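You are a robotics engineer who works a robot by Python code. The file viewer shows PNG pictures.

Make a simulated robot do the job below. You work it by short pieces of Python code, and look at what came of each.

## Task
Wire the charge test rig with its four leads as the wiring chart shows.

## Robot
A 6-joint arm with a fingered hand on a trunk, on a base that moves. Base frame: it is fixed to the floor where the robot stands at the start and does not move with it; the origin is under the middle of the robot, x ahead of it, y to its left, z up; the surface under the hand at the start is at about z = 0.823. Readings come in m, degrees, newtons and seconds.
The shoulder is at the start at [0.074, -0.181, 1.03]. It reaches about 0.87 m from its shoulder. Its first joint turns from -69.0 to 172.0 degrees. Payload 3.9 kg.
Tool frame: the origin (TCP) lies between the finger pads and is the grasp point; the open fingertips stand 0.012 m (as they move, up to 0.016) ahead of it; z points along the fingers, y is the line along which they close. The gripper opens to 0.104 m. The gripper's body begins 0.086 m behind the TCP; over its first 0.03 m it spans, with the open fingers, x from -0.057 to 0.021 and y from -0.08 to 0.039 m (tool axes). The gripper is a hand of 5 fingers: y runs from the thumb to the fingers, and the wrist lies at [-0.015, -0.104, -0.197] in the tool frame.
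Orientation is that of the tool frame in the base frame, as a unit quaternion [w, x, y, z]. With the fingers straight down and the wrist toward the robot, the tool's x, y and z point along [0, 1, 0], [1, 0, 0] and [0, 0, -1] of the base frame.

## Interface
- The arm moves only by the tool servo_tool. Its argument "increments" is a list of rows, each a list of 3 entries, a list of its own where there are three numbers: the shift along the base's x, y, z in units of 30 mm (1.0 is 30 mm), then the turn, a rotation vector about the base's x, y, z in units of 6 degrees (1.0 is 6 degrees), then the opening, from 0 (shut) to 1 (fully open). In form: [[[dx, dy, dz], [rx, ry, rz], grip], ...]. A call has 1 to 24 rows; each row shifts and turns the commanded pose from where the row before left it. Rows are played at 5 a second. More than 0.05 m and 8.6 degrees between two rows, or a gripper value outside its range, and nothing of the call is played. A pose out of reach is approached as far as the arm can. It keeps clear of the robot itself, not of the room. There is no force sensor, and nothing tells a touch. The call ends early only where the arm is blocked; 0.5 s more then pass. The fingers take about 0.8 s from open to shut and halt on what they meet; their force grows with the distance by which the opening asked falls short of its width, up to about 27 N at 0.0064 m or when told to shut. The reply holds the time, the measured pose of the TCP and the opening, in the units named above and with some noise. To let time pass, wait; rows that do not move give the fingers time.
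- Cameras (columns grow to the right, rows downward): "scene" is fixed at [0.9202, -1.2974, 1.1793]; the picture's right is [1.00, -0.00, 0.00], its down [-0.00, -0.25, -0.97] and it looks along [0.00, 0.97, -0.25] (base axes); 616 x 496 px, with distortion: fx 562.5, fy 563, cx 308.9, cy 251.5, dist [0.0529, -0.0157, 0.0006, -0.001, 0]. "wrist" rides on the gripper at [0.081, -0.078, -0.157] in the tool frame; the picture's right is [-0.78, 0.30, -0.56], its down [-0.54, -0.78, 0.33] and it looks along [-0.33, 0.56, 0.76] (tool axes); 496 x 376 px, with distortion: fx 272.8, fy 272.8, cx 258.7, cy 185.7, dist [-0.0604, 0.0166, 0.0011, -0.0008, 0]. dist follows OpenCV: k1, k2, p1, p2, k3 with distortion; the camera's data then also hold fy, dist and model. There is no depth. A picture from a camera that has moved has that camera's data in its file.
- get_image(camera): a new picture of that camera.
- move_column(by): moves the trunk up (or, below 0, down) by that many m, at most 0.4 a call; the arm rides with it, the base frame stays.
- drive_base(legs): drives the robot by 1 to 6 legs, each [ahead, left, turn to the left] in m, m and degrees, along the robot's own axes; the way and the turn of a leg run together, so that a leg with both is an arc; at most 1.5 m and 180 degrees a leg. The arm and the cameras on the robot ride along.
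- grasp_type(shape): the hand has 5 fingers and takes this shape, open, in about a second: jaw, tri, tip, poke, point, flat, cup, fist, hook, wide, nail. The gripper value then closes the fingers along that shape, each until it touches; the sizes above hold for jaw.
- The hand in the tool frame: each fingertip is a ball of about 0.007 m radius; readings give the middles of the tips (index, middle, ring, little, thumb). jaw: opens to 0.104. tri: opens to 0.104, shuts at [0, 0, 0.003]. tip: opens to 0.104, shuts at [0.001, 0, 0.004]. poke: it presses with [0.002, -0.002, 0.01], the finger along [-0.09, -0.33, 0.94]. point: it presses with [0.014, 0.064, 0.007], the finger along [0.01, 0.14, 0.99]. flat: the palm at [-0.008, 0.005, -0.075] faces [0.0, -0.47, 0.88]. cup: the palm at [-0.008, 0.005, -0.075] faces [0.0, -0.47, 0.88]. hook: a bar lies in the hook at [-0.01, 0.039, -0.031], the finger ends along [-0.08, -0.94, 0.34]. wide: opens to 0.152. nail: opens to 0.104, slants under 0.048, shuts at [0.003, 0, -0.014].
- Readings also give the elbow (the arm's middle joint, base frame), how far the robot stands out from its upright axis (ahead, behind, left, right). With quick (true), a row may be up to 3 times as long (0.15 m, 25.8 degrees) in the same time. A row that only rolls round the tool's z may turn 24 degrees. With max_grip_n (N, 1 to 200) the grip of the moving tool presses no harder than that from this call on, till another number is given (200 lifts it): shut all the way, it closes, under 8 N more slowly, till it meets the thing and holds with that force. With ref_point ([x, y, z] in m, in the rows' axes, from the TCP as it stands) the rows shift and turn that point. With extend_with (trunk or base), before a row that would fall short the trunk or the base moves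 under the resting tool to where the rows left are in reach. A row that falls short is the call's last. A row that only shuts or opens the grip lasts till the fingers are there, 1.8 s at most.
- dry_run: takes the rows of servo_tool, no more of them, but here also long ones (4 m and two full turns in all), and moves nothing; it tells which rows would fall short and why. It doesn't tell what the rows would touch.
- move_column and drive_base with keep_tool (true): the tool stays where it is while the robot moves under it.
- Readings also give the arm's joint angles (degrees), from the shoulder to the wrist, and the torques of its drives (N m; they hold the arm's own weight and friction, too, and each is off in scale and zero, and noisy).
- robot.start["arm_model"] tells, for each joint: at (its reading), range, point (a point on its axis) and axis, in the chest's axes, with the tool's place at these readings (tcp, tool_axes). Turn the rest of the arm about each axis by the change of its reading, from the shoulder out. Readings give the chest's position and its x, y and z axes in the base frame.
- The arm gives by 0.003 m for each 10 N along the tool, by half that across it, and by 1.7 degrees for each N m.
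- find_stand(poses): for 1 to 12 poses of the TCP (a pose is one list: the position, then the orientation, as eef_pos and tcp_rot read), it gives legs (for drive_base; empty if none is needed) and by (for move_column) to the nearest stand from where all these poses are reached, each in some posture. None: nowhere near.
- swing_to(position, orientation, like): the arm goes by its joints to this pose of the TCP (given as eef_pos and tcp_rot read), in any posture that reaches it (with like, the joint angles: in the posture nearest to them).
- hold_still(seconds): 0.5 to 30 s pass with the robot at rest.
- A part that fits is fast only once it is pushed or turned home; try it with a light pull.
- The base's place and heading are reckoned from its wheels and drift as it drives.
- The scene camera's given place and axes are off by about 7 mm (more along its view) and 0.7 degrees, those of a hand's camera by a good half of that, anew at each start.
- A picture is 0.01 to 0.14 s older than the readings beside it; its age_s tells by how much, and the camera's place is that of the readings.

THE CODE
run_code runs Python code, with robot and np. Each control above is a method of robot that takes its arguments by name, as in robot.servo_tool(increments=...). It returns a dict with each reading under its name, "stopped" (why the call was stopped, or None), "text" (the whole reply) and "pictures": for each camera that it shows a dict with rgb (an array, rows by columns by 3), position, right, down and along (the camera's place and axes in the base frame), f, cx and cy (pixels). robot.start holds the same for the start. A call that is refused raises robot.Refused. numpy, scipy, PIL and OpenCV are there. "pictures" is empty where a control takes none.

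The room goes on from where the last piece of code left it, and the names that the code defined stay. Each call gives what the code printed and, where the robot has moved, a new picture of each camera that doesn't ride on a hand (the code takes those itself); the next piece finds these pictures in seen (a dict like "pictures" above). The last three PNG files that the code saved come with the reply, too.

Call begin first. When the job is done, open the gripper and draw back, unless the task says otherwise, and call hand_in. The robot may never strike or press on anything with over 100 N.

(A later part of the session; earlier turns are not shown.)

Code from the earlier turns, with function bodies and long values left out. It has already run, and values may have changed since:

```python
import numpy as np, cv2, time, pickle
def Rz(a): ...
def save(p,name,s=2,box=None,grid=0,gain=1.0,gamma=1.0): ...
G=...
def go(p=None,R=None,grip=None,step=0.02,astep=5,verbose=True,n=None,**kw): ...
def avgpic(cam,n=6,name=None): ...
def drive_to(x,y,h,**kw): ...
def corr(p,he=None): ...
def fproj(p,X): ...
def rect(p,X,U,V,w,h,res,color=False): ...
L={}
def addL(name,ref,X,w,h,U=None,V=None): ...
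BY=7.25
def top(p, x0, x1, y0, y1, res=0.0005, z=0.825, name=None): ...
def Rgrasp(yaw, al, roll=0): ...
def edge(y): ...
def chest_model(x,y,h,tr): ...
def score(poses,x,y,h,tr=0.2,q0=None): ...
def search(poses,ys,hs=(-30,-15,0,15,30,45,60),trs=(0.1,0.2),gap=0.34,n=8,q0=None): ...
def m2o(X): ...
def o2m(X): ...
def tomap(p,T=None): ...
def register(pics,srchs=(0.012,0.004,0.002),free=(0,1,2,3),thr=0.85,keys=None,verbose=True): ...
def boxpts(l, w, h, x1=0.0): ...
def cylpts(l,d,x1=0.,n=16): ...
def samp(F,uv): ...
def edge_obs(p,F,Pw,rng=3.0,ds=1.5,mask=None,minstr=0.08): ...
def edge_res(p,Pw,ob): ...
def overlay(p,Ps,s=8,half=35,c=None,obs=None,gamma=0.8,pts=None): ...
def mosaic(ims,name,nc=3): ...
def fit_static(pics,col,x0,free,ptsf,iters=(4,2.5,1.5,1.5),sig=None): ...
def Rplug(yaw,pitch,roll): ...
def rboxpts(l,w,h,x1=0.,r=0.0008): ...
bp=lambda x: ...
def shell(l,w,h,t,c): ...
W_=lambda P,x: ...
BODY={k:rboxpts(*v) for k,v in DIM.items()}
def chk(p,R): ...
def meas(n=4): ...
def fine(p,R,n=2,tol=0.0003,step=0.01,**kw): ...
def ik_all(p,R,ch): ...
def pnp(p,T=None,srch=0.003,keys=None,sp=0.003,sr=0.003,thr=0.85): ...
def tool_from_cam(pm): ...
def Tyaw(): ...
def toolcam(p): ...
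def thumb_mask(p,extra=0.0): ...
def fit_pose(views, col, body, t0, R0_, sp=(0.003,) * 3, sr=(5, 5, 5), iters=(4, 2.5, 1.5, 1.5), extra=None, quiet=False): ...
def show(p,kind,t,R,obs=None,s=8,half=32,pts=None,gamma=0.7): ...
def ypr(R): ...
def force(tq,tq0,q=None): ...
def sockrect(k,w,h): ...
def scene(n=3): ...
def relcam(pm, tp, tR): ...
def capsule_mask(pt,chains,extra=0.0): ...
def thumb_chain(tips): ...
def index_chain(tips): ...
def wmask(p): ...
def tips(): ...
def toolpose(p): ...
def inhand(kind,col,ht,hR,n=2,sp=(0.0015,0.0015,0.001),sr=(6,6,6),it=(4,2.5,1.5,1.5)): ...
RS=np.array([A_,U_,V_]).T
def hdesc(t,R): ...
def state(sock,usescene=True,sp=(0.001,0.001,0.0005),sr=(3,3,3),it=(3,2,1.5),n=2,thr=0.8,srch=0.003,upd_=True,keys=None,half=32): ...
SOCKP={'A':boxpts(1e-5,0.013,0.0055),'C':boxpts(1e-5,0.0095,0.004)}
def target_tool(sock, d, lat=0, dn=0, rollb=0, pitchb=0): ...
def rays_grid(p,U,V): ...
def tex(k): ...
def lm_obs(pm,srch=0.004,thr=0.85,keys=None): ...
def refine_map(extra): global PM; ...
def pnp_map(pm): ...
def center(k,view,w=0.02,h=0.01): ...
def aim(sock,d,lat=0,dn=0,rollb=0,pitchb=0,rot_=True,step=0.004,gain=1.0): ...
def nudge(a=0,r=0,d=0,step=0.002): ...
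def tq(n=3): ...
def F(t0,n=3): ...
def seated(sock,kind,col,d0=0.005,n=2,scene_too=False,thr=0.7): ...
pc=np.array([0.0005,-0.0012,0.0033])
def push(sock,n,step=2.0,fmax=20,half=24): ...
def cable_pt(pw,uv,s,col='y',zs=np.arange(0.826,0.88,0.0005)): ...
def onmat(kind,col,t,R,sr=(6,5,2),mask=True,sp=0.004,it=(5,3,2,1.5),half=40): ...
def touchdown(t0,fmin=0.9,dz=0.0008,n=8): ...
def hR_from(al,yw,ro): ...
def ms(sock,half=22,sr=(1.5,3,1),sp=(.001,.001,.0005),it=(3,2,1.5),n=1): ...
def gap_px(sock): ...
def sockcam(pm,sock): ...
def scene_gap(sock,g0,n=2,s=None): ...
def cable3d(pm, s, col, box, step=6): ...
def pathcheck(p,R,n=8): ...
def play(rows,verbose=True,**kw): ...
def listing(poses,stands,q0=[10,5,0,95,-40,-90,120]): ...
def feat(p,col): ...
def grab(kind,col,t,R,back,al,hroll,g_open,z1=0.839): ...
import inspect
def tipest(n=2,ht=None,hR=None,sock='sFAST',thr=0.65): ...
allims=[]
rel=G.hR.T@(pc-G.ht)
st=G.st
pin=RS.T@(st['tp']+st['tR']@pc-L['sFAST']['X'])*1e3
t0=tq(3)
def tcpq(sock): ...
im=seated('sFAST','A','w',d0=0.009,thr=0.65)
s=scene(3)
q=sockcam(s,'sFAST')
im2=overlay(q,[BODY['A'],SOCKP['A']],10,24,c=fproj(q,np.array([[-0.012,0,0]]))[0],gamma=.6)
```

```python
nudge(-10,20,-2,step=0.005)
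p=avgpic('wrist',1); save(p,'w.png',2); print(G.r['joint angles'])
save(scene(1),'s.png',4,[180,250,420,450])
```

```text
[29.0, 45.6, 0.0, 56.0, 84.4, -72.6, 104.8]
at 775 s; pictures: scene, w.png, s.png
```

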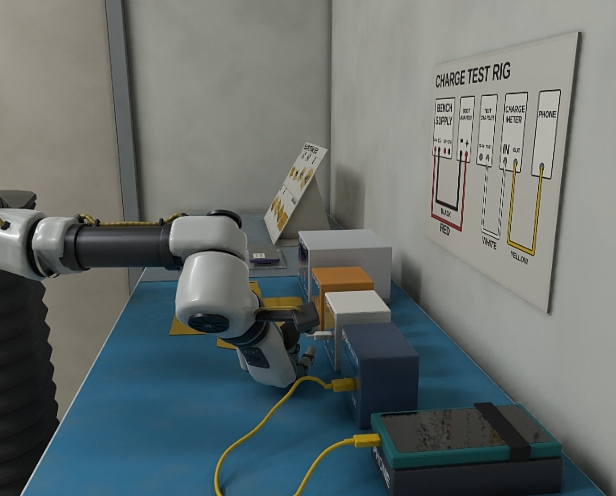

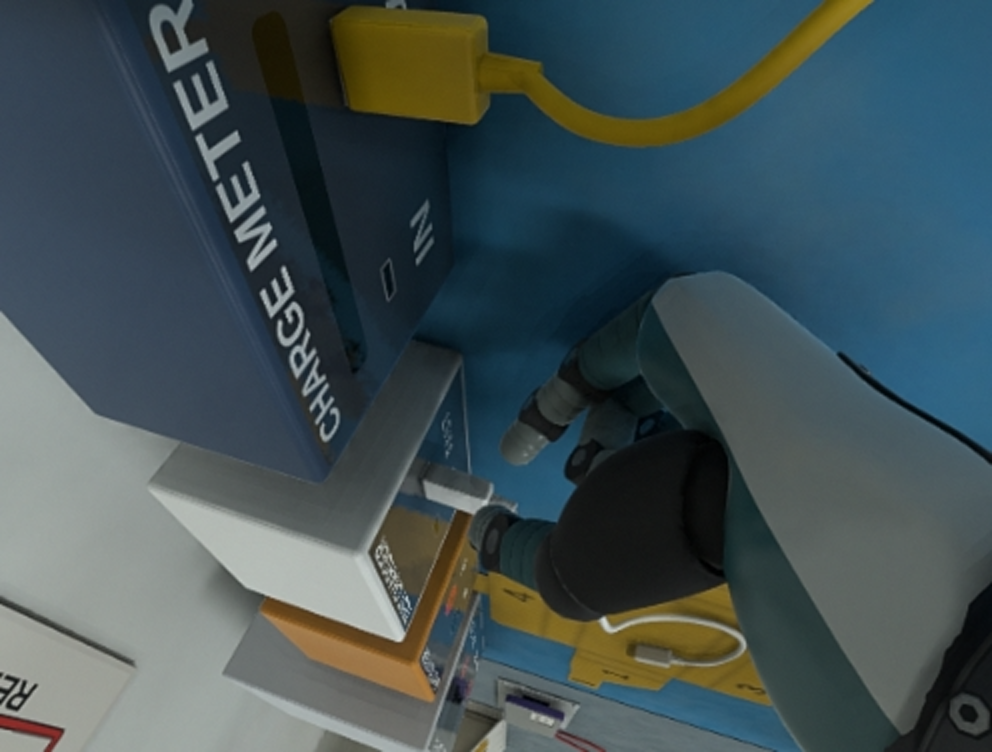

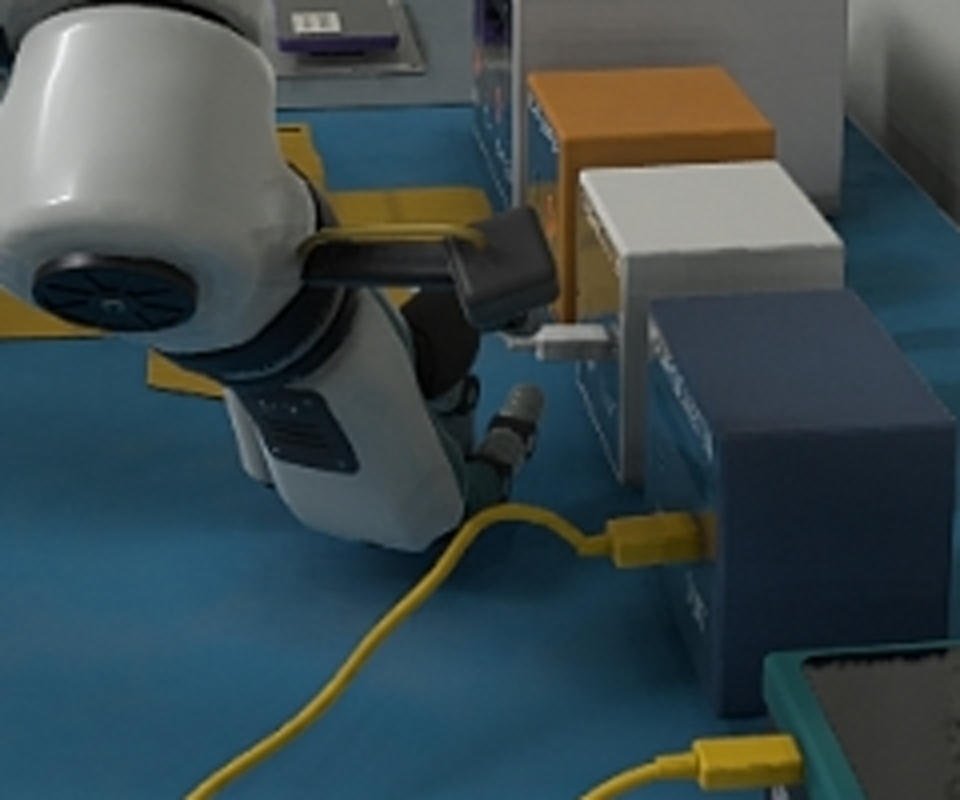

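```python
nudge(-12,18,-6,step=0.005); nudge(-15,8,-25,step=0.008)
print(G.cp,G.r['joint angles'])
print(pathcheck(G.cp+[-0.02,0.02,0.08],G.cR))
p=avgpic('wrist',1); save(p,'w.png',2)
```

```text
[ 0.8974 -0.5966  0.9025] [20.8, 53.9, 0.0, 64.9, 93.5, -71.3, 108.6]
min [ 11.  54.  66.  93. -72. 110.   0.] max [ 21.  66.  83. 103. -65. 122.   0.]
[[ 20.959   54.2017  65.5498  93.4644 -71.8735 109.6433   0.0584]
 [ 19.2707  55.7424  68.6027  94.7483 -71.0515 111.7836   0.0011]
 [ 17.6983  57.3372  71.4278  96.0327 -70.1827 113.7814   0.0011]
 [ 16.2252  58.9897  74.0522  97.3348 -69.2675 115.6495   0.0014]
 [ 14.8299  60.707   76.5015  98.6701 -68.3005 117.3974   0.0018]
 [ 13.4936  62.4971  78.7949 100.0533 -67.2756 119.0296   0.0023]
 [ 12.1997  64.3692  80.9467 101.5007 -66.1856 120.5465   0.003 ]
 [ 10.9315  66.3345  82.9672 103.0305 -65.022  121.9446   0.0039]]
at 778 s; pictures: scene, w.png
```

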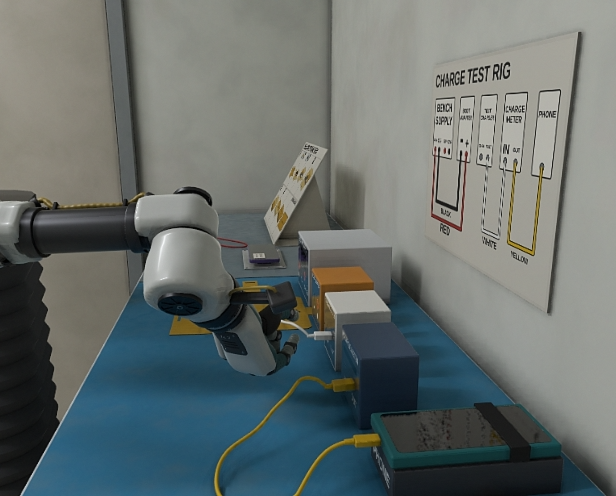

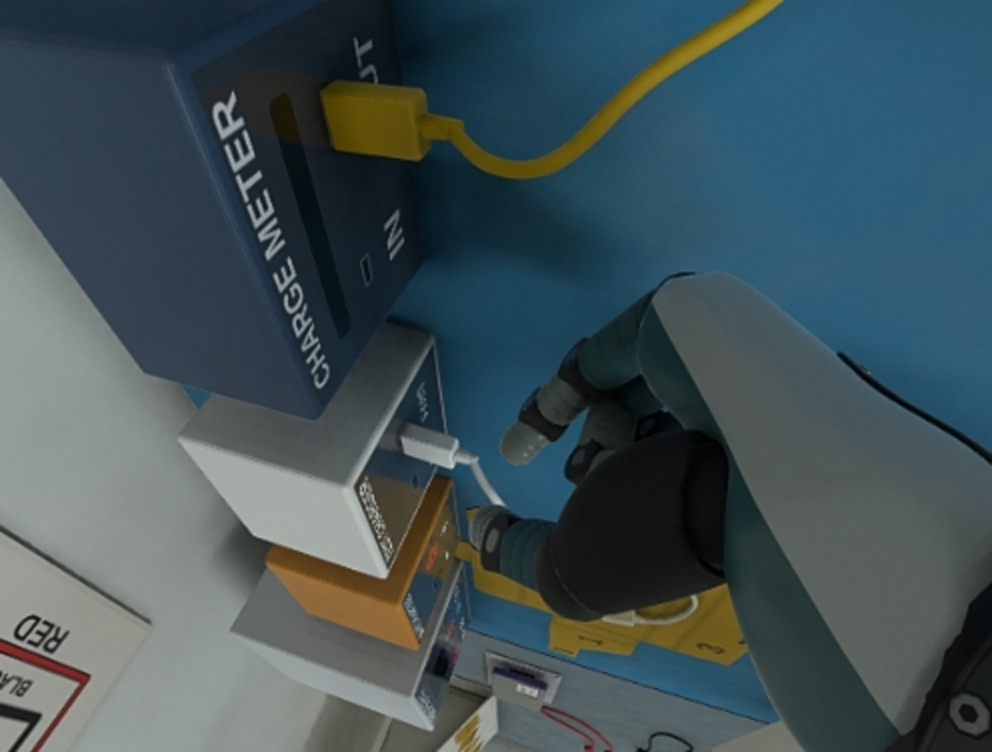

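```python
o=pathcheck([0.89,-0.585,0.97],Rgrasp(BY,34,65))
go([0.89,-0.585,0.97],Rgrasp(BY,34,65),verbose=False)
o=pathcheck([0.82,-0.40,1.0],Rgrasp(15,30,10))
go([0.82,-0.40,1.0],Rgrasp(15,30,10),verbose=False); print(G.r['joint angles'])
p=avgpic('wrist',2); save(p,'w.png',2)
top(corr(p),0.62,1.0,-0.62,-0.15,0.0005,0.828,'t.png')
```

```text
min [ 15.  54.  67.  77. -72. 110.   0.] max [ 21.  61.  89.  91. -70. 127.   0.]
min [  14.   -5.   97.  -36. -112.   88.    0.] max [ 29.  59. 111.  67. -76. 134.   0.]
[29.3, -4.7, 0.0, 107.9, -36.3, -106.6, 87.4]
at 782 s; pictures: scene, w.png, t.png
```

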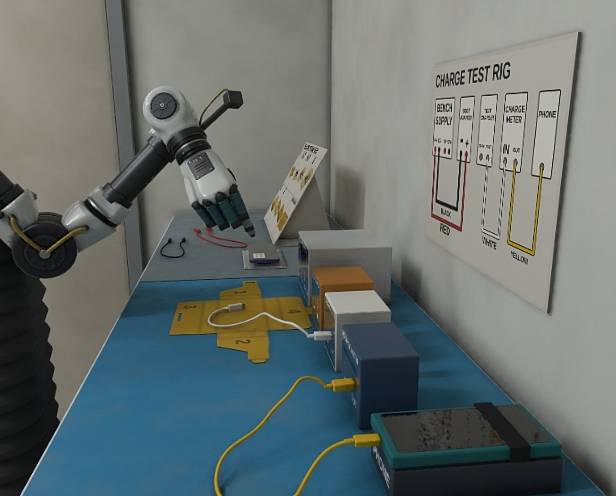

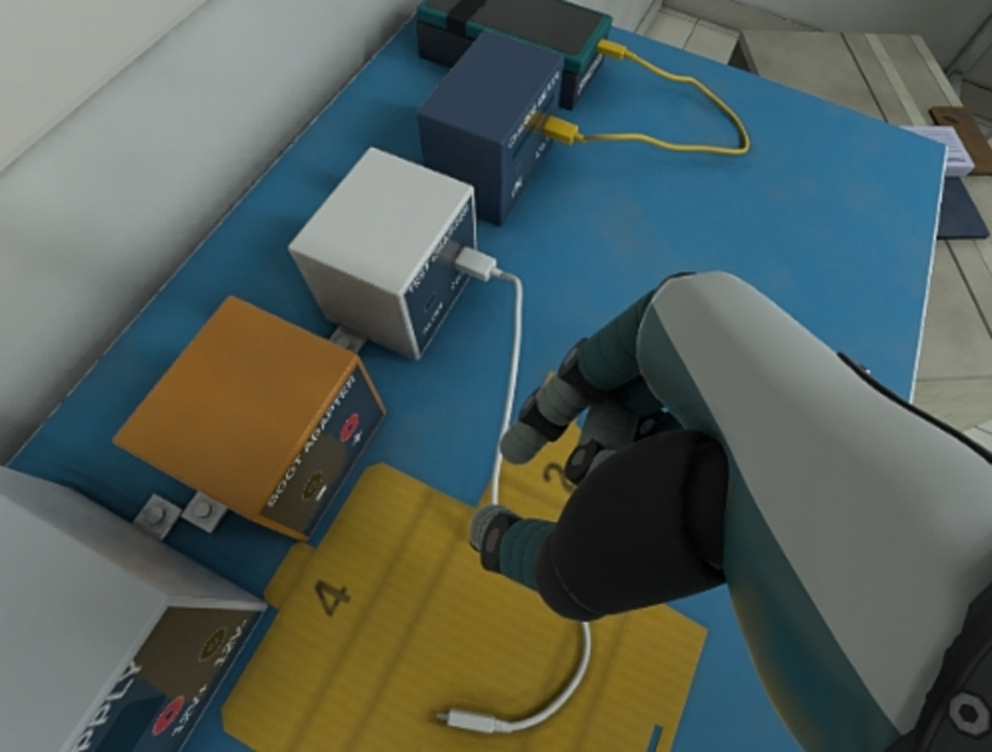

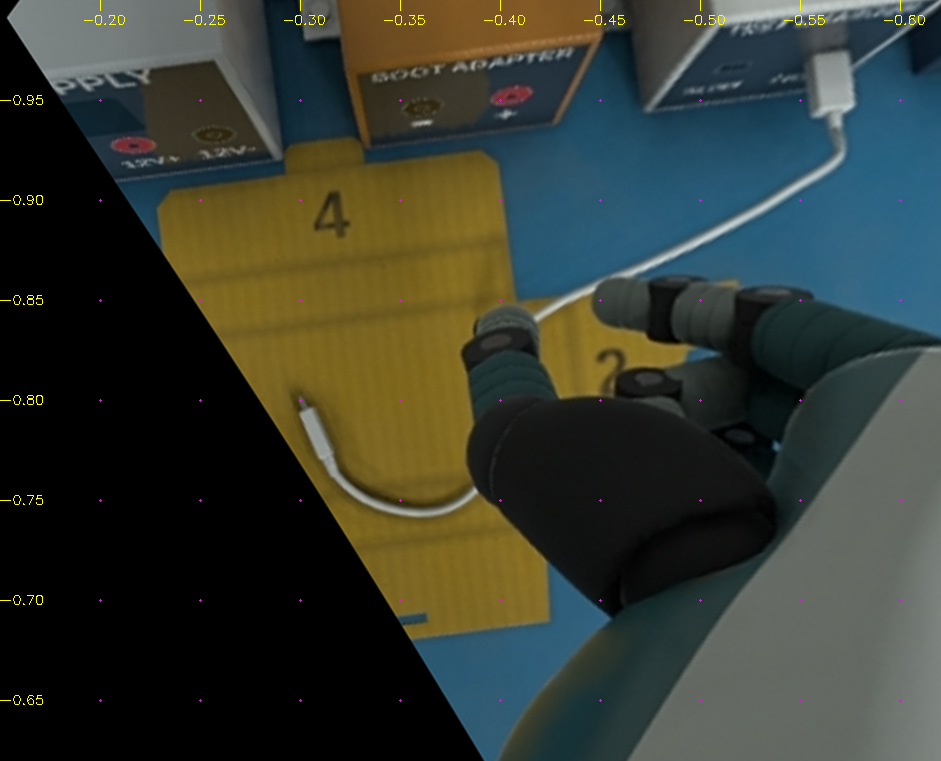

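```python
register([p],srchs=(0.005,0.003),thr=0.8)
s=scene(3); save(s,'s.png',8,[195,285,290,345],gamma=.8)
pm=tomap(corr(p))
t,R,o=fit_pose([(pm,None),(s,None)],'wy',BODY['C'],o2m(np.array([0.796,-0.303,0.831])),Rplug(24,0,90),sp=(.005,.005,.002),sr=(10,8,8),iters=(5,3,2,1.5),quiet=True)
print(t,ypr(R))
mosaic([show(pm,'C',t,R,o[0]),show(s,'C',t,R,o[1])],'m.png',2)
listing([(np.array([0.782,-0.31,0.836]),Rgrasp(24,34,0)),(np.array([0.782,-0.31,0.95]),Rgrasp(24,34,0))],[(y,h) for y in (-0.2,-0.15,-0.1,-0.05,0) for h in (10,18)])
```

```text
[['sSLOW', 'tSLOW', 'tTEST', 'tIN', 'tCHA', 'tMET', 'bplus']] dx mm [ 0.3484 -0.641  -0.8169] yaw 0.13270361455833304 rms px 0.18434874147564528
[['sSLOW', 'tSLOW', 'tTEST', 'tIN', 'tCHA', 'tMET', 'bplus']] dx mm [ 0.0338 -0.0451 -0.0789] yaw -0.0008692373398748406 rms px 0.180193852894973
[ 0.7994 -0.2995  0.8315] [22.7 -4.9 98.4]
0.227 -0.2 10 [[9, -17, 0, 93, -49, -62, 92], [17, -22, 0, 106, -49, -77, 77]]
0.227 -0.2 18 [[5, -9, 0, 99, -44, -68, 97], [14, -11, 0, 112, -44, -85, 83]]
0.221 -0.15 10 [[9, -9, 0, 95, -40, -64, 91], [17, -12, 0, 108, -39, -81, 77]]
0.221 -0.15 18 [[4, 0, 0, 101, -35, -70, 98], [12, 0, 0, 115, -33, -88, 85]]
0.215 -0.1 10 [[8, 0, 0, 97, -32, -66, 91], [16, -1, 0, 110, -29, -84, 80]]
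0.215 -0.1 18 [[2, 10, 0, 102, -27, -70, 101], [10, 13, 0, 117, -22, -90, 91]]
0.208 -0.05 10 [[8, 9, 0, 97, -23, -65, 92], [15, 11, 0, 110, -19, -85, 84]]
0.208 -0.05 18 [[-1, 20, 0, 102, -18, -69, 104], [5, 28, 0, 117, -10, -89, 100]]
0.202 0 10 [[7, 17, 0, 95, -15, -64, 94], [13, 22, 0, 109, -8, -83, 89]]
0.202 0 18 [[-4, 30, 0, 101, -11, -66, 109], [-2, 44, 0, 116, 2, -83, 111]]
at 782 s; pictures: s.png, m.png
```

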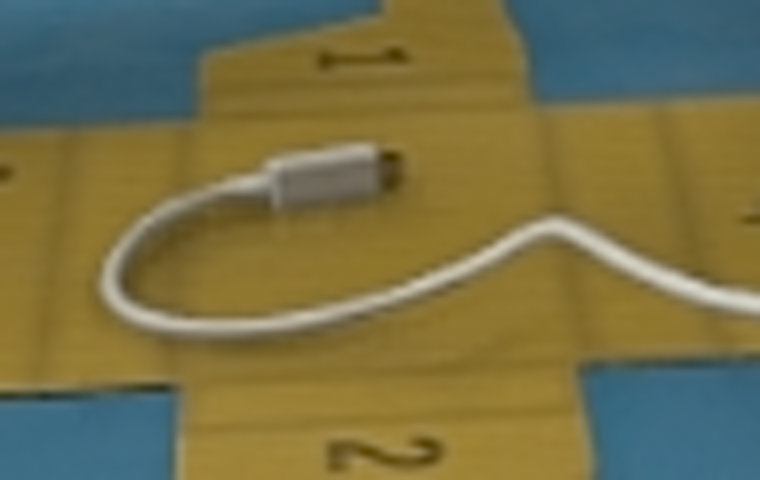

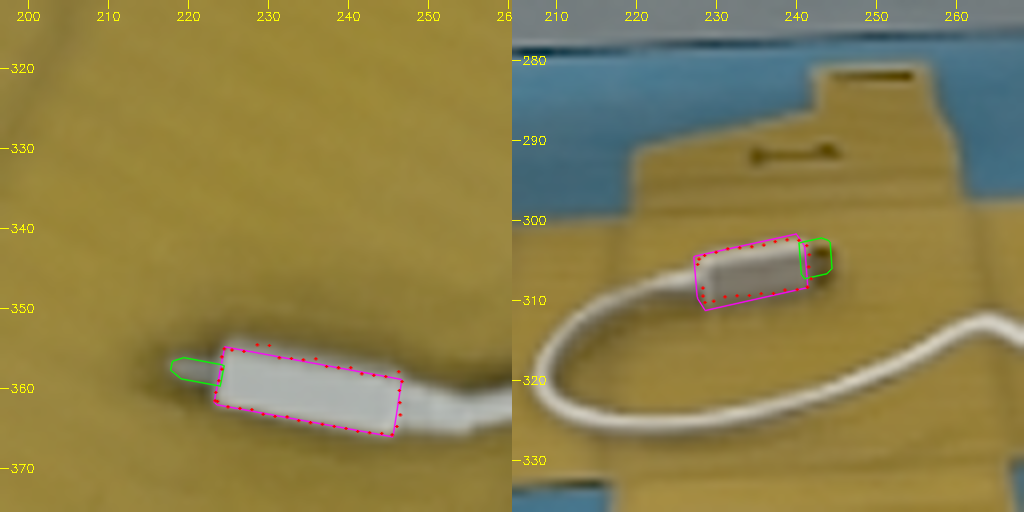

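```python
G.kind='C'; G.col='wy'; tm,Rm=t,R
drive_to(0.215,-0.11,18); print(G.cp,G.r['robot x, y, heading'])
tgt=m2o(tm)-0.014*Rz(23)[:,0]
o=pathcheck([tgt[0],tgt[1],0.93],Rgrasp(23,34,0))
go([tgt[0],tgt[1],0.93],Rgrasp(23,34,0),grip=0.25,verbose=False)
p=avgpic('wrist',2); save(p,'w.png',2)
register([p],srchs=(0.02,0.005,0.003),thr=0.8)
t,R,rel,im=onmat('C','wy',m2o(tm),G.T[0]@Rm,sp=0.004); mosaic([im],'m.png',1)
```

```text
base [0.2184, -0.112, 18.1] None []
t 784.2 pos [ 0.7991 -0.2331  1.0019] err mm [0. 0. 0.] deg [0. 0. 0.] w 0.0154 q [29.2, -5.0, 0.0, 107.9, -36.4, -106.5, 87.5] stop None
[ 0.7991 -0.2331  1.0019] [0.2184, -0.112, 18.1]
min [   8.   -3.  109.  -35. -105.   88.    0.] max [ 27.   9. 115. -26. -87.  91.   0.]
[['sSLOW', 'tSLOW', 'tTEST', 'tGER', 'tIN', 'tCHA', 'tMET', 'tPH', 'bplus']] dx mm [-0.434   0.2108  3.7588] yaw 0.4352030352995284 rms px 0.19685725183787967
[['sSLOW', 'tSLOW', 'tTEST', 'tGER', 'tIN', 'tCHA', 'tMET', 'tPH', 'bplus']] dx mm [-0.1356  0.1684  0.1517] yaw 0.009252392406075628 rms px 0.19986592716876858
[['sSLOW', 'tSLOW', 'tTEST', 'tGER', 'tIN', 'tCHA', 'tMET', 'tPH', 'bplus']] dx mm [-0.0025  0.0092  0.0067] yaw 0.003618001386841468 rms px 0.19541138712565437
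plug [ 0.7923 -0.3039  0.8341] [23.3 -4.9 98.4] pinch rel plug mm [ -1.9  93.  -12.1] tcp z 0.9298
at 786 s; pictures: scene, w.png, m.png
```

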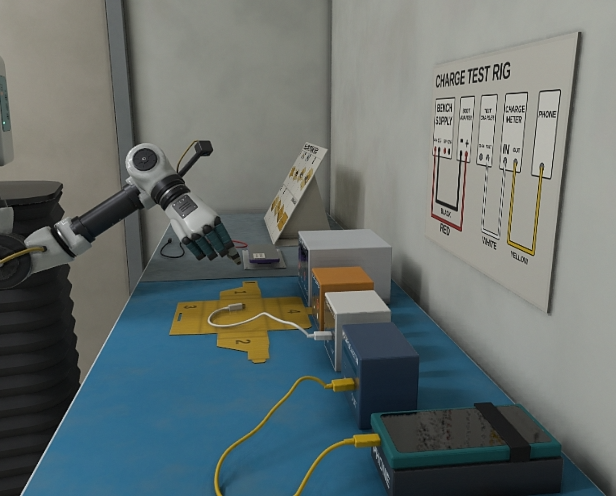

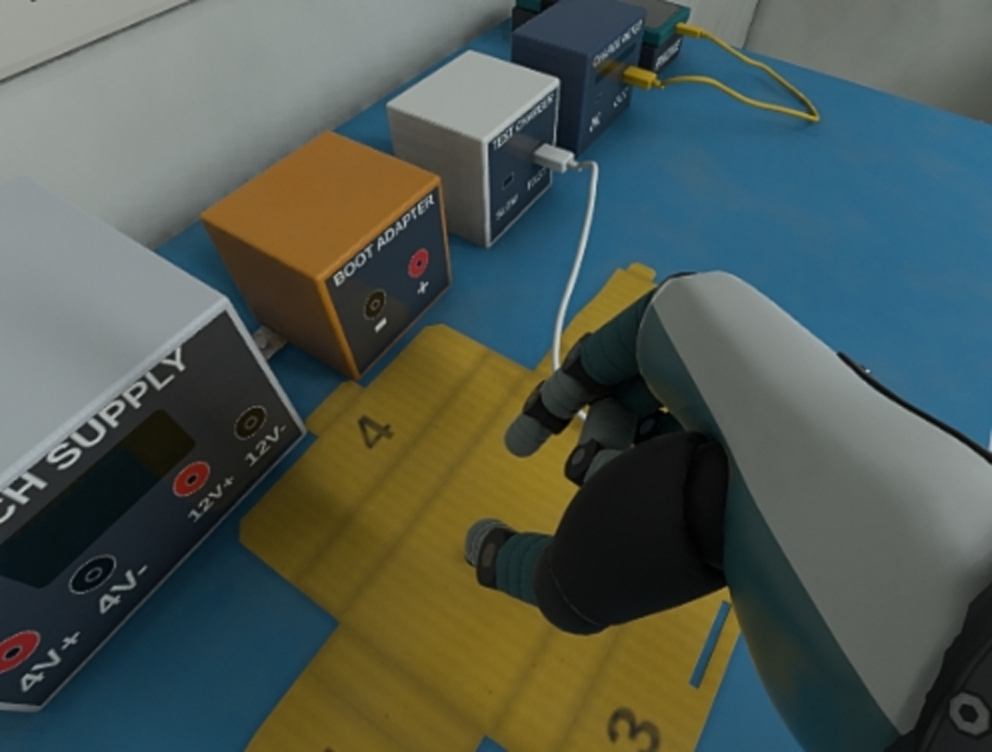

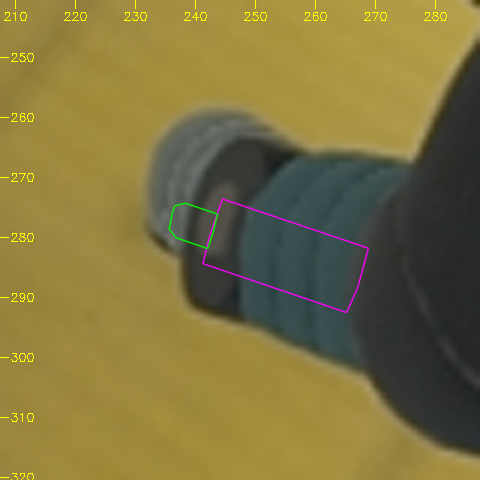

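```python
G.bv=[p]
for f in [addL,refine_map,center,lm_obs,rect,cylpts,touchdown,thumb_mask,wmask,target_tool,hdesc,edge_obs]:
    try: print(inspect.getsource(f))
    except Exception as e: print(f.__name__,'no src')
print({k:(np.round(v['X'],4),[kk for kk in v if kk!='X']) for k,v in L.items()}); print(G.T)
```

```text
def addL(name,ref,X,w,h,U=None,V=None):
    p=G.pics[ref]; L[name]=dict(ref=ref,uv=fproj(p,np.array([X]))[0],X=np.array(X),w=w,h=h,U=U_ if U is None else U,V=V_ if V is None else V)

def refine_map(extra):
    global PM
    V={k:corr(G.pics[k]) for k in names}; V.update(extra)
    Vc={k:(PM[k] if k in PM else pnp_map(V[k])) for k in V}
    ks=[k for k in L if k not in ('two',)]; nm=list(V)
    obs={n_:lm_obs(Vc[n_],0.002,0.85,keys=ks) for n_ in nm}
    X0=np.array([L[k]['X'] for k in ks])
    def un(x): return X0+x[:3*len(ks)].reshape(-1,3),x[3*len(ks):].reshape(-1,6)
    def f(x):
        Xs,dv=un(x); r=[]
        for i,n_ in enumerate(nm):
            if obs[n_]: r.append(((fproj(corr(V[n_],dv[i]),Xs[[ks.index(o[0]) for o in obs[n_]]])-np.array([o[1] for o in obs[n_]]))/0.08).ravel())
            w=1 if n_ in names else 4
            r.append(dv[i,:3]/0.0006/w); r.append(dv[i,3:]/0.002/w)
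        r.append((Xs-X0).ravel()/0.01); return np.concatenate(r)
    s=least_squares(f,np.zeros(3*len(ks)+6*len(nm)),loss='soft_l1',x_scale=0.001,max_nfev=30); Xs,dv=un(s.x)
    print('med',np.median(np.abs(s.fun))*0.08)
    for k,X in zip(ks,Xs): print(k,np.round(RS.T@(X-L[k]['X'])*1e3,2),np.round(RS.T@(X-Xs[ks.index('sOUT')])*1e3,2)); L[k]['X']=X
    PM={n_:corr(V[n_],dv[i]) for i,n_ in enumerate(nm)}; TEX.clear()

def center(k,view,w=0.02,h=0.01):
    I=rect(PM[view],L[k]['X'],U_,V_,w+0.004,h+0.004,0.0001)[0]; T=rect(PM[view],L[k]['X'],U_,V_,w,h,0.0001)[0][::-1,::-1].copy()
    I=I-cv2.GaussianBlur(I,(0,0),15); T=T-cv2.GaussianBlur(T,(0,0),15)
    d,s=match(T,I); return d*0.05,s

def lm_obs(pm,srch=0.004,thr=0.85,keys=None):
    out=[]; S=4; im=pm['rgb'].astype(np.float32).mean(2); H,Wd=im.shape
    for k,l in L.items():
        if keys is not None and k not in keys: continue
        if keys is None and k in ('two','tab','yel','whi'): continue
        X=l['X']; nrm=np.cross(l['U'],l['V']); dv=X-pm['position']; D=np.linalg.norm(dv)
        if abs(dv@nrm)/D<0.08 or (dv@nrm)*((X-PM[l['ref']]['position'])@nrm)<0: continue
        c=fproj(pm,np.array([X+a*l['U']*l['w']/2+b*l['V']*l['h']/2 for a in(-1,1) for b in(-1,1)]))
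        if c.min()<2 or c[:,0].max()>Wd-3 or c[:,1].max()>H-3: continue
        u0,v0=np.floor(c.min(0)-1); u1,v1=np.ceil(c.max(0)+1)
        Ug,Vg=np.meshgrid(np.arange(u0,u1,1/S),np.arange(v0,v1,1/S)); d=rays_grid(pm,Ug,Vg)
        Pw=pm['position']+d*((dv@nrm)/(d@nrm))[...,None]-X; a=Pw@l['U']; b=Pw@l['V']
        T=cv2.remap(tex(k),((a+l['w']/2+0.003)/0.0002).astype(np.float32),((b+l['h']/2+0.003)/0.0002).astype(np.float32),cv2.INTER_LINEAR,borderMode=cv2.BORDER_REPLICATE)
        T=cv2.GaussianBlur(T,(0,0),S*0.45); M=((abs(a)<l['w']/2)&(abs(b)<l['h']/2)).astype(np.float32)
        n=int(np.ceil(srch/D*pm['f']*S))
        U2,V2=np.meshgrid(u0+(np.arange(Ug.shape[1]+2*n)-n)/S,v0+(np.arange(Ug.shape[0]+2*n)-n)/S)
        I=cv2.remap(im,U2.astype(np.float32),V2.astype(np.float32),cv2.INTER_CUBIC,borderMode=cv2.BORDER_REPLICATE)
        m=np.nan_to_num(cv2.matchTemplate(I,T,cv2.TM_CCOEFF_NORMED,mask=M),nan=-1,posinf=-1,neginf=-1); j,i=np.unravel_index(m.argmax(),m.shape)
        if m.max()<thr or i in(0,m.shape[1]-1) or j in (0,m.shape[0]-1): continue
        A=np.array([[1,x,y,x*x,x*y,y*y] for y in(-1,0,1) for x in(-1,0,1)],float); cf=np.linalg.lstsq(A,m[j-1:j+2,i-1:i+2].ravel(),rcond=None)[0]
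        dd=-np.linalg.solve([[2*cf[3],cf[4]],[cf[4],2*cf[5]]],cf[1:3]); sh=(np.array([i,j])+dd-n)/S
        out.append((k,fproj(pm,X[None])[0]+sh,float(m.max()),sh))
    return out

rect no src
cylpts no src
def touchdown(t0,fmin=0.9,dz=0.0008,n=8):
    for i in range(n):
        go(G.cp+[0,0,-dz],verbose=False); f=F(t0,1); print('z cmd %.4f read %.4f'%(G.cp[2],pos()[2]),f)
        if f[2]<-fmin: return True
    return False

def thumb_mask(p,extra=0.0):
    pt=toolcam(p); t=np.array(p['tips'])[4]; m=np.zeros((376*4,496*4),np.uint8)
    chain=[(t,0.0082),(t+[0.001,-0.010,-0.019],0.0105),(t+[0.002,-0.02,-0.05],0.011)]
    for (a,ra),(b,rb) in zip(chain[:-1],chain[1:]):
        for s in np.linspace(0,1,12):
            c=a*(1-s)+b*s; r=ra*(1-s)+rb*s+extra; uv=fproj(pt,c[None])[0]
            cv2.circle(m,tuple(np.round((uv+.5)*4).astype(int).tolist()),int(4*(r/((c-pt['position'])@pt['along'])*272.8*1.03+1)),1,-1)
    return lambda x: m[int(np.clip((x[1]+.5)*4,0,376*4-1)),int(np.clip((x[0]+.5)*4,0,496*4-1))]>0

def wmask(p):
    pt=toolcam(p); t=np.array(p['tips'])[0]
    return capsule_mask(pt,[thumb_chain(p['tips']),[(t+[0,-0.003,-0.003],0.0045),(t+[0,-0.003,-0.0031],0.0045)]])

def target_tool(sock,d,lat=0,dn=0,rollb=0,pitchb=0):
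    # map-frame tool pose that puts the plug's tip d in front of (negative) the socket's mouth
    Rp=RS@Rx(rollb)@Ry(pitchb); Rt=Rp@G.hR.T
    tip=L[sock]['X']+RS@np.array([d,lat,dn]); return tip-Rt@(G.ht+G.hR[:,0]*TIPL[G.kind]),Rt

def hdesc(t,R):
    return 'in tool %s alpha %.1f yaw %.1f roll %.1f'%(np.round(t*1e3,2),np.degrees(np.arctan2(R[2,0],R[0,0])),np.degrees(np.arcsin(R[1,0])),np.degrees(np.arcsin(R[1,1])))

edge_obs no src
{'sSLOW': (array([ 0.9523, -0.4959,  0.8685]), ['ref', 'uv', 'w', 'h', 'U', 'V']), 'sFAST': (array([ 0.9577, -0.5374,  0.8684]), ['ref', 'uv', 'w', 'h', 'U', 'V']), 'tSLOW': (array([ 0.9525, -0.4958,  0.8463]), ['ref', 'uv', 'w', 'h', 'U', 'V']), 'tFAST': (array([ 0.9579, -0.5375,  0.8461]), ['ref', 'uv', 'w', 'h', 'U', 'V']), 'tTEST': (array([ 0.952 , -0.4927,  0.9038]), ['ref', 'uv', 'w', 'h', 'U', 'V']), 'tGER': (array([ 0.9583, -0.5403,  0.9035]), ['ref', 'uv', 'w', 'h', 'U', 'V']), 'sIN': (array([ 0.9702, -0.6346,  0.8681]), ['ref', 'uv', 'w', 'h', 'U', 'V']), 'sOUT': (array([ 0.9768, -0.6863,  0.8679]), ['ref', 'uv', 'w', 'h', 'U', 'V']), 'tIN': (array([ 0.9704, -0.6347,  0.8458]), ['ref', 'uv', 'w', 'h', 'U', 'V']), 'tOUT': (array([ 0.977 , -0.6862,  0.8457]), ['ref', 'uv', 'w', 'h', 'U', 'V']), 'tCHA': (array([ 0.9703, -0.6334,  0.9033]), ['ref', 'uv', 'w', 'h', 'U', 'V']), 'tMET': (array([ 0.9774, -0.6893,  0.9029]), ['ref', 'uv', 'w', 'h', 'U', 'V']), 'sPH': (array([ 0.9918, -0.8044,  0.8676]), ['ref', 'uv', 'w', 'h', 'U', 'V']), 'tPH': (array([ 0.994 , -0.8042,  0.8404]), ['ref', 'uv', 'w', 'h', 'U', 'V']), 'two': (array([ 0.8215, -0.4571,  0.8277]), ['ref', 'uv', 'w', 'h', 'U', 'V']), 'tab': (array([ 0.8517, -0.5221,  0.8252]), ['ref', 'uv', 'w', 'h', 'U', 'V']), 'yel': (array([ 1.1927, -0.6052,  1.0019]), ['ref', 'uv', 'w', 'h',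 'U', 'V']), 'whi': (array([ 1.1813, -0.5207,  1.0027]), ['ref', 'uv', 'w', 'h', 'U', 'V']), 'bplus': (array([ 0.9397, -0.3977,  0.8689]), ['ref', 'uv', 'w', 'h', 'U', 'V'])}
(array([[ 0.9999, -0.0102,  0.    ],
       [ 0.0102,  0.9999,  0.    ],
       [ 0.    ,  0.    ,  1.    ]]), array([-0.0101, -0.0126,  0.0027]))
at 786 s; pictures: none, as the robot has not moved
```

```python
t=m2o(tm); t[2]=0.8318; R=G.T[0]@Rplug(22.7,-2,93)
tgt=t-0.016*R[:,0]
go([tgt[0],tgt[1],0.89],verbose=False); p=avgpic('wrist',2); G.bv.append(p)
go([tgt[0],tgt[1],0.857],grip=0.22,verbose=False)
t,R,rel,im=onmat('C','wy',t,R,sp=0.004); mosaic([im],'m.png',1)
p=avgpic('wrist',2); G.bv.append(p); save(p,'w.png',2); print(G.r['joint angles'])
save(scene(2),'s.png',6,[170,240,310,350],gamma=.8)
```

```text
plug [ 0.7941 -0.3057  0.832 ] [23.3  1.  90.5] pinch rel plug mm [-16.3  20.   -0.8] tcp z 0.8547
[1.9, 7.4, 0.0, 106.9, -29.3, -74.6, 98.2]
at 789 s; pictures: scene, m.png, w.png, s.png
```

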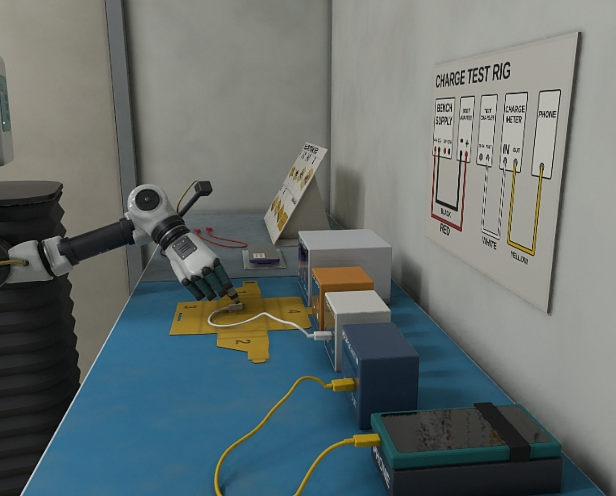

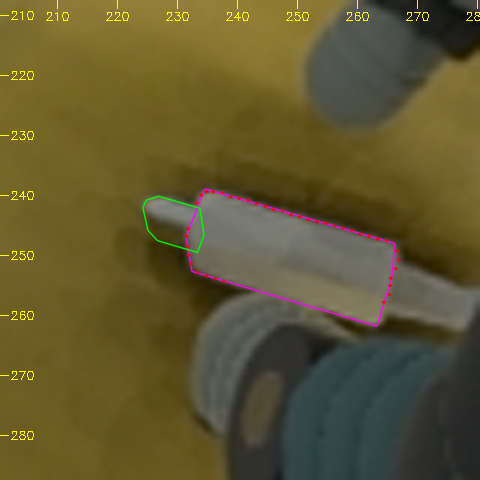

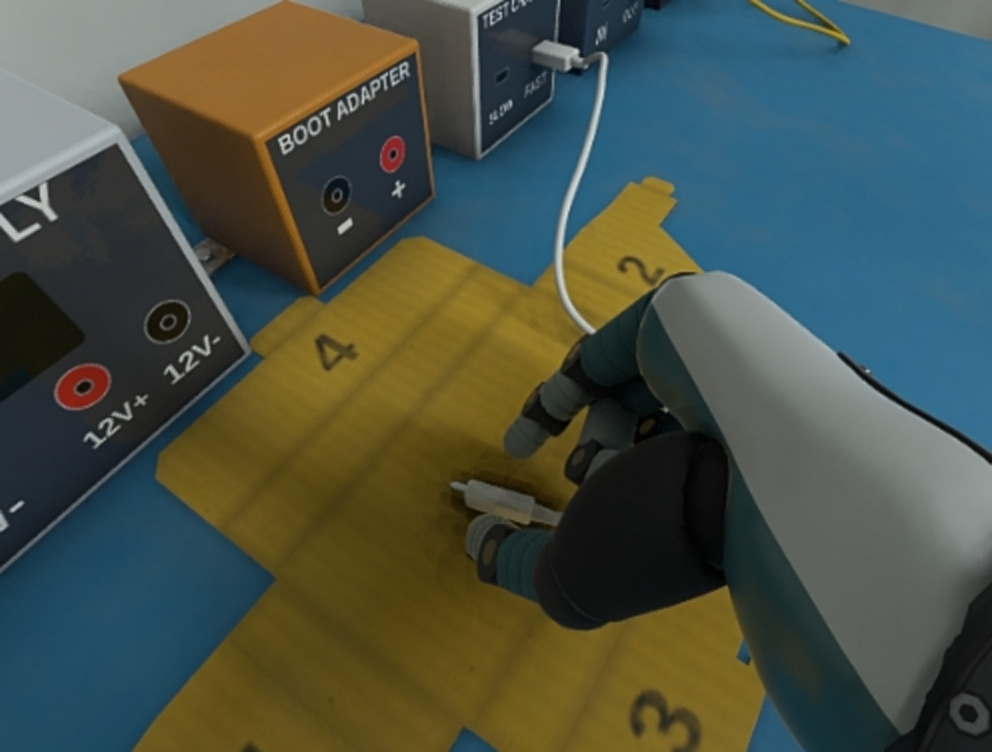

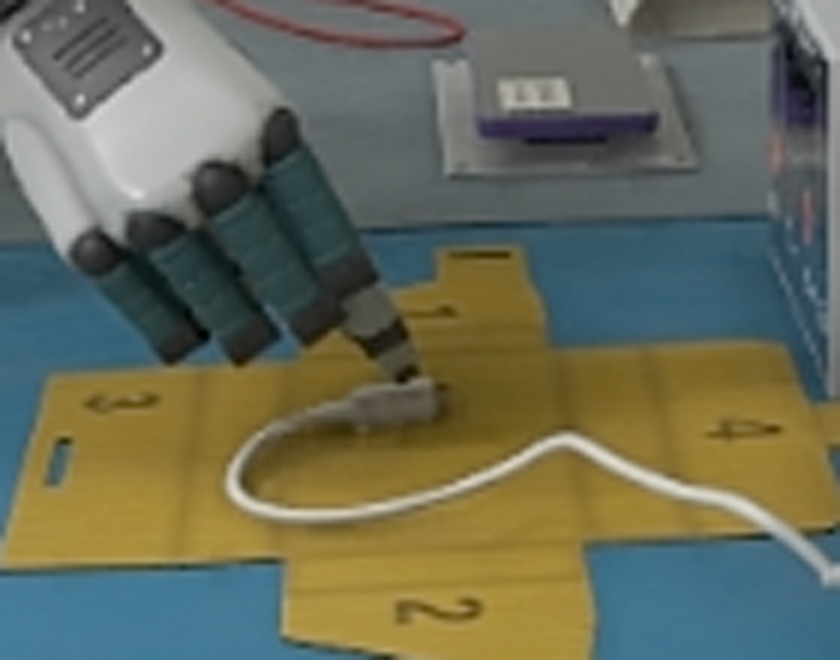

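```python
t,R,ims=grab('C','wy',t,R,0.0155,34,0,0.17,z1=0.840)
mosaic(ims,'m.png',2); save(scene(2),'s.png',6,[170,250,310,350],gamma=.8)
```

```text
plug [ 0.794  -0.3057  0.832 ] [22.9  1.9 90.2] pinch rel plug mm [-16.6  19.6  -0.6] tcp z 0.8547
plug [ 0.7941 -0.3058  0.8322] [22.5  3.2 91.2] pinch rel plug mm [-14.9   3.8  -0.1] tcp z 0.8392
z cmd 0.8392 read 0.8389 [-0.4 -0.3 -0.2]
z cmd 0.8384 read 0.8384 [-0.6 -0.2 -0.2]
z cmd 0.8376 read 0.8374 [ 0.5  0.  -0. ]
z cmd 0.8368 read 0.8378 [-0.3 -0.1 -3.8]
plug [ 0.7947 -0.3052  0.8322] [22.8  2.  90.5] pinch rel plug mm [-15.3   1.4   0.6] tcp z 0.8366
in tool [12.08 -1.7  13.47] alpha 36.2 yaw 0.4 roll 0.6
at 797 s; pictures: scene, m.png, s.png
```

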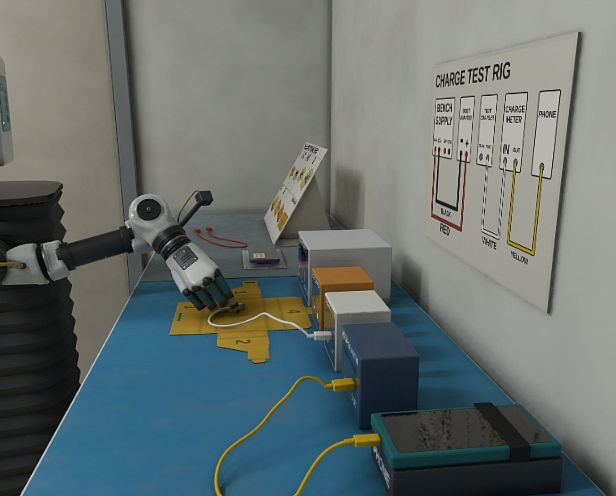

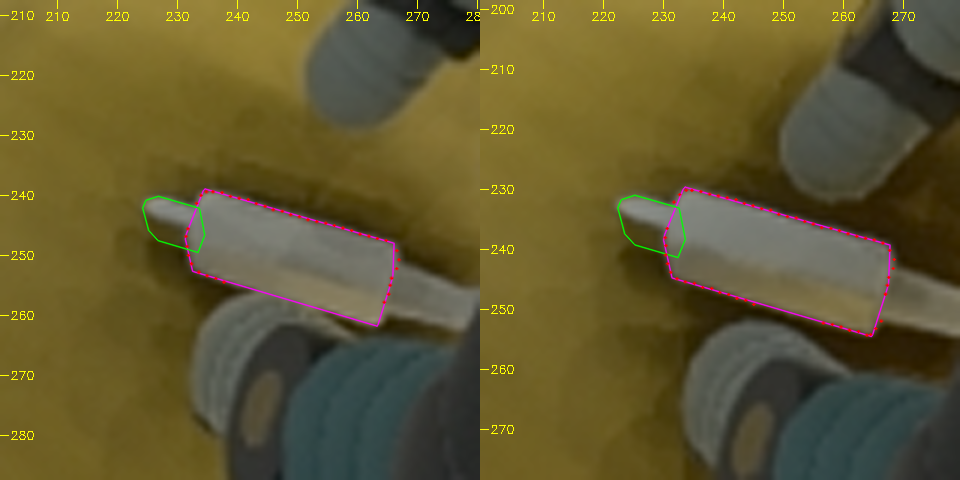

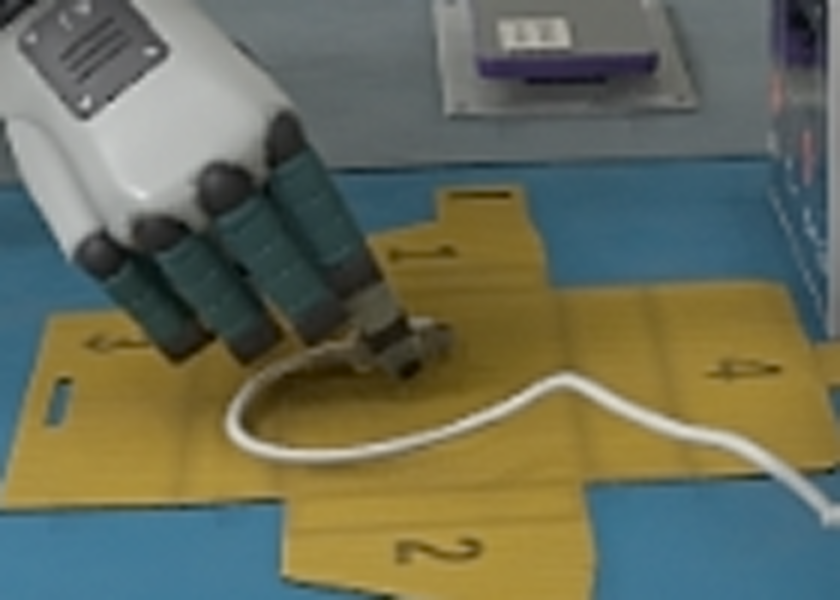

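```python
print(F(tq(1),1))
go(G.cp,grip=0.0,max_grip_n=4,verbose=False); robot.hold_still(seconds=0.5)
G.ht,G.hR,p,im1=inhand('C','wy',G.ht,G.hR,sp=(.0015,.001,.0007))
go(G.cp+[0,0,0.012],step=0.004,verbose=False)
go(G.cp,grip=0.0,max_grip_n=6,verbose=False)
G.ht,G.hR,p,im2=inhand('C','wy',G.ht,G.hR,sp=(.001,.001,.0005))
mosaic([im1,im2],'m.png',2); save(scene(2),'s.png',6,[170,250,310,350],gamma=.8)
```

```text
[-0.   0.1 -1.2]
in tool [12.18 -3.84 13.17] alpha 38.4 yaw -1.8 roll 3.1 tips [  1.1   7.5   4.7   0.1 -10.1   4. ] 0.0
in tool [12.09 -4.41 12.89] alpha 37.8 yaw -4.0 roll 2.8 tips [  1.1   7.5   4.7   0.4 -10.    3.6] 0.0
at 801 s; pictures: scene, m.png, s.png
```

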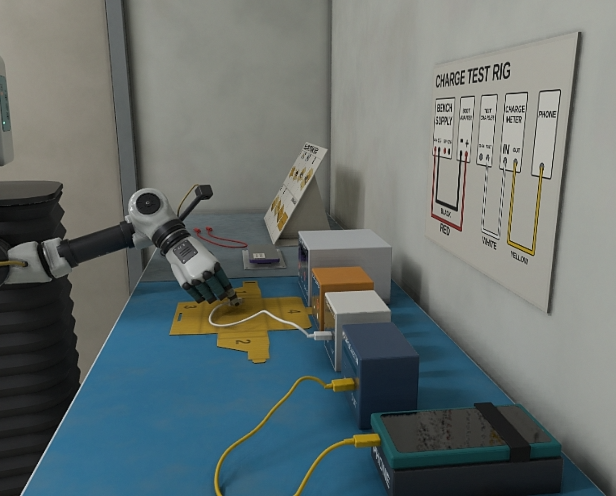

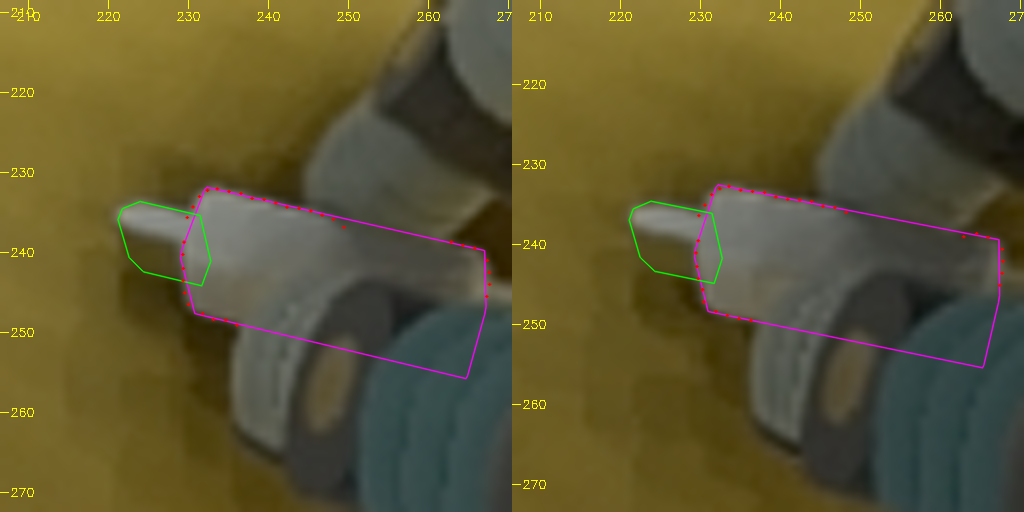

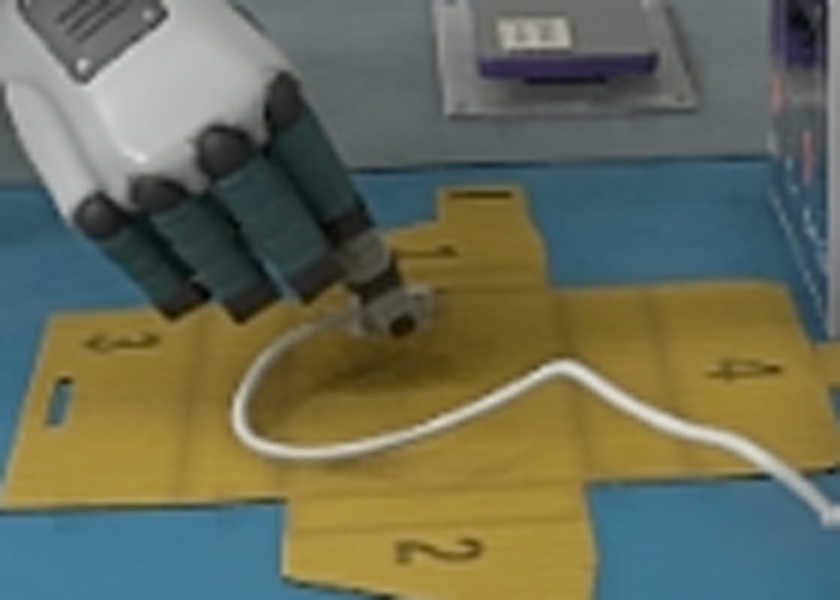

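```python
o=pathcheck([0.785,-0.335,0.99],Rgrasp(12,34,0))
go([0.78,-0.315,0.90],step=0.01,verbose=False)
go([0.785,-0.335,0.99],Rgrasp(12,34,0),step=0.012,verbose=False)
G.ht,G.hR,p,im=inhand('C','wy',G.ht,G.hR,sp=(.001,.001,.0005))
save(p,'w.png',2)
ps=[]
for d,dn in ((0.005,0),(-0.08,-0.01),(-0.09,-0.05)):
    tt,Rt=target_tool('sIN',d,0,dn); ps.append((tt,Rt))
ps.append((np.array([0.83,-0.65,0.99]),Rgrasp(BY,34,0)))
listing(ps,[(y,h) for y in (-0.34,-0.38,-0.42,-0.46) for h in (14,20)],q0=[20,46,0,64,86,-69,108])
```

```text
min [   3.    8.  107.  -31. -100.   93.    0.] max [ 17.  10. 115. -29. -77.  99.   0.]
in tool [12.38 -4.78 12.68] alpha 39.3 yaw -6.0 roll 12.7 tips [  1.1   7.5   4.7   0.4 -10.    3.6] 0.0
0.245 -0.34 14 [[47, 35, 0, 40, 61, -75, 104], [16, 48, 0, 79, 77, -70, 123], [12, 55, 0, 87, 82, -69, 129], [19, 21, 0, 109, -20, -98, 99]]
0.245 -0.34 20 None
0.25 -0.38 14 [[39, 33, 0, 55, 60, -75, 114], [14, 45, 0, 86, 72, -70, 129], [10, 52, 0, 93, 77, -69, 136], [21, 12, 0, 109, -29, -99, 95]]
0.25 -0.38 20 None
0.255 -0.42 14 [[35, 30, 0, 63, 56, -75, 120], [13, 41, 0, 92, 66, -71, 135], [10, 47, 0, 99, 70, -71, 141], [23, 3, 0, 108, -38, -98, 92]]
0.255 -0.42 20 [[26, 39, 0, 70, 65, -71, 126], [0, 55, 0, 96, 76, -57, 140], [-6, 66, 0, 103, 82, -51, 146], [18, 14, 0, 113, -30, -104, 99]]
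0.26 -0.46 14 [[33, 26, 0, 69, 52, -76, 125], [13, 35, 0, 96, 59, -73, 139], [11, 41, 0, 103, 63, -75, 145], [24, -5, 0, 106, -46, -96, 91]]
0.26 -0.46 20 [[24, 35, 0, 76, 60, -71, 131], [1, 49, 0, 101, 68, -61, 145], [-3, 58, 0, 107, 72, -58, 152], [20, 4, 0, 111, -40, -102, 95]]
at 805 s; pictures: scene, w.png
```

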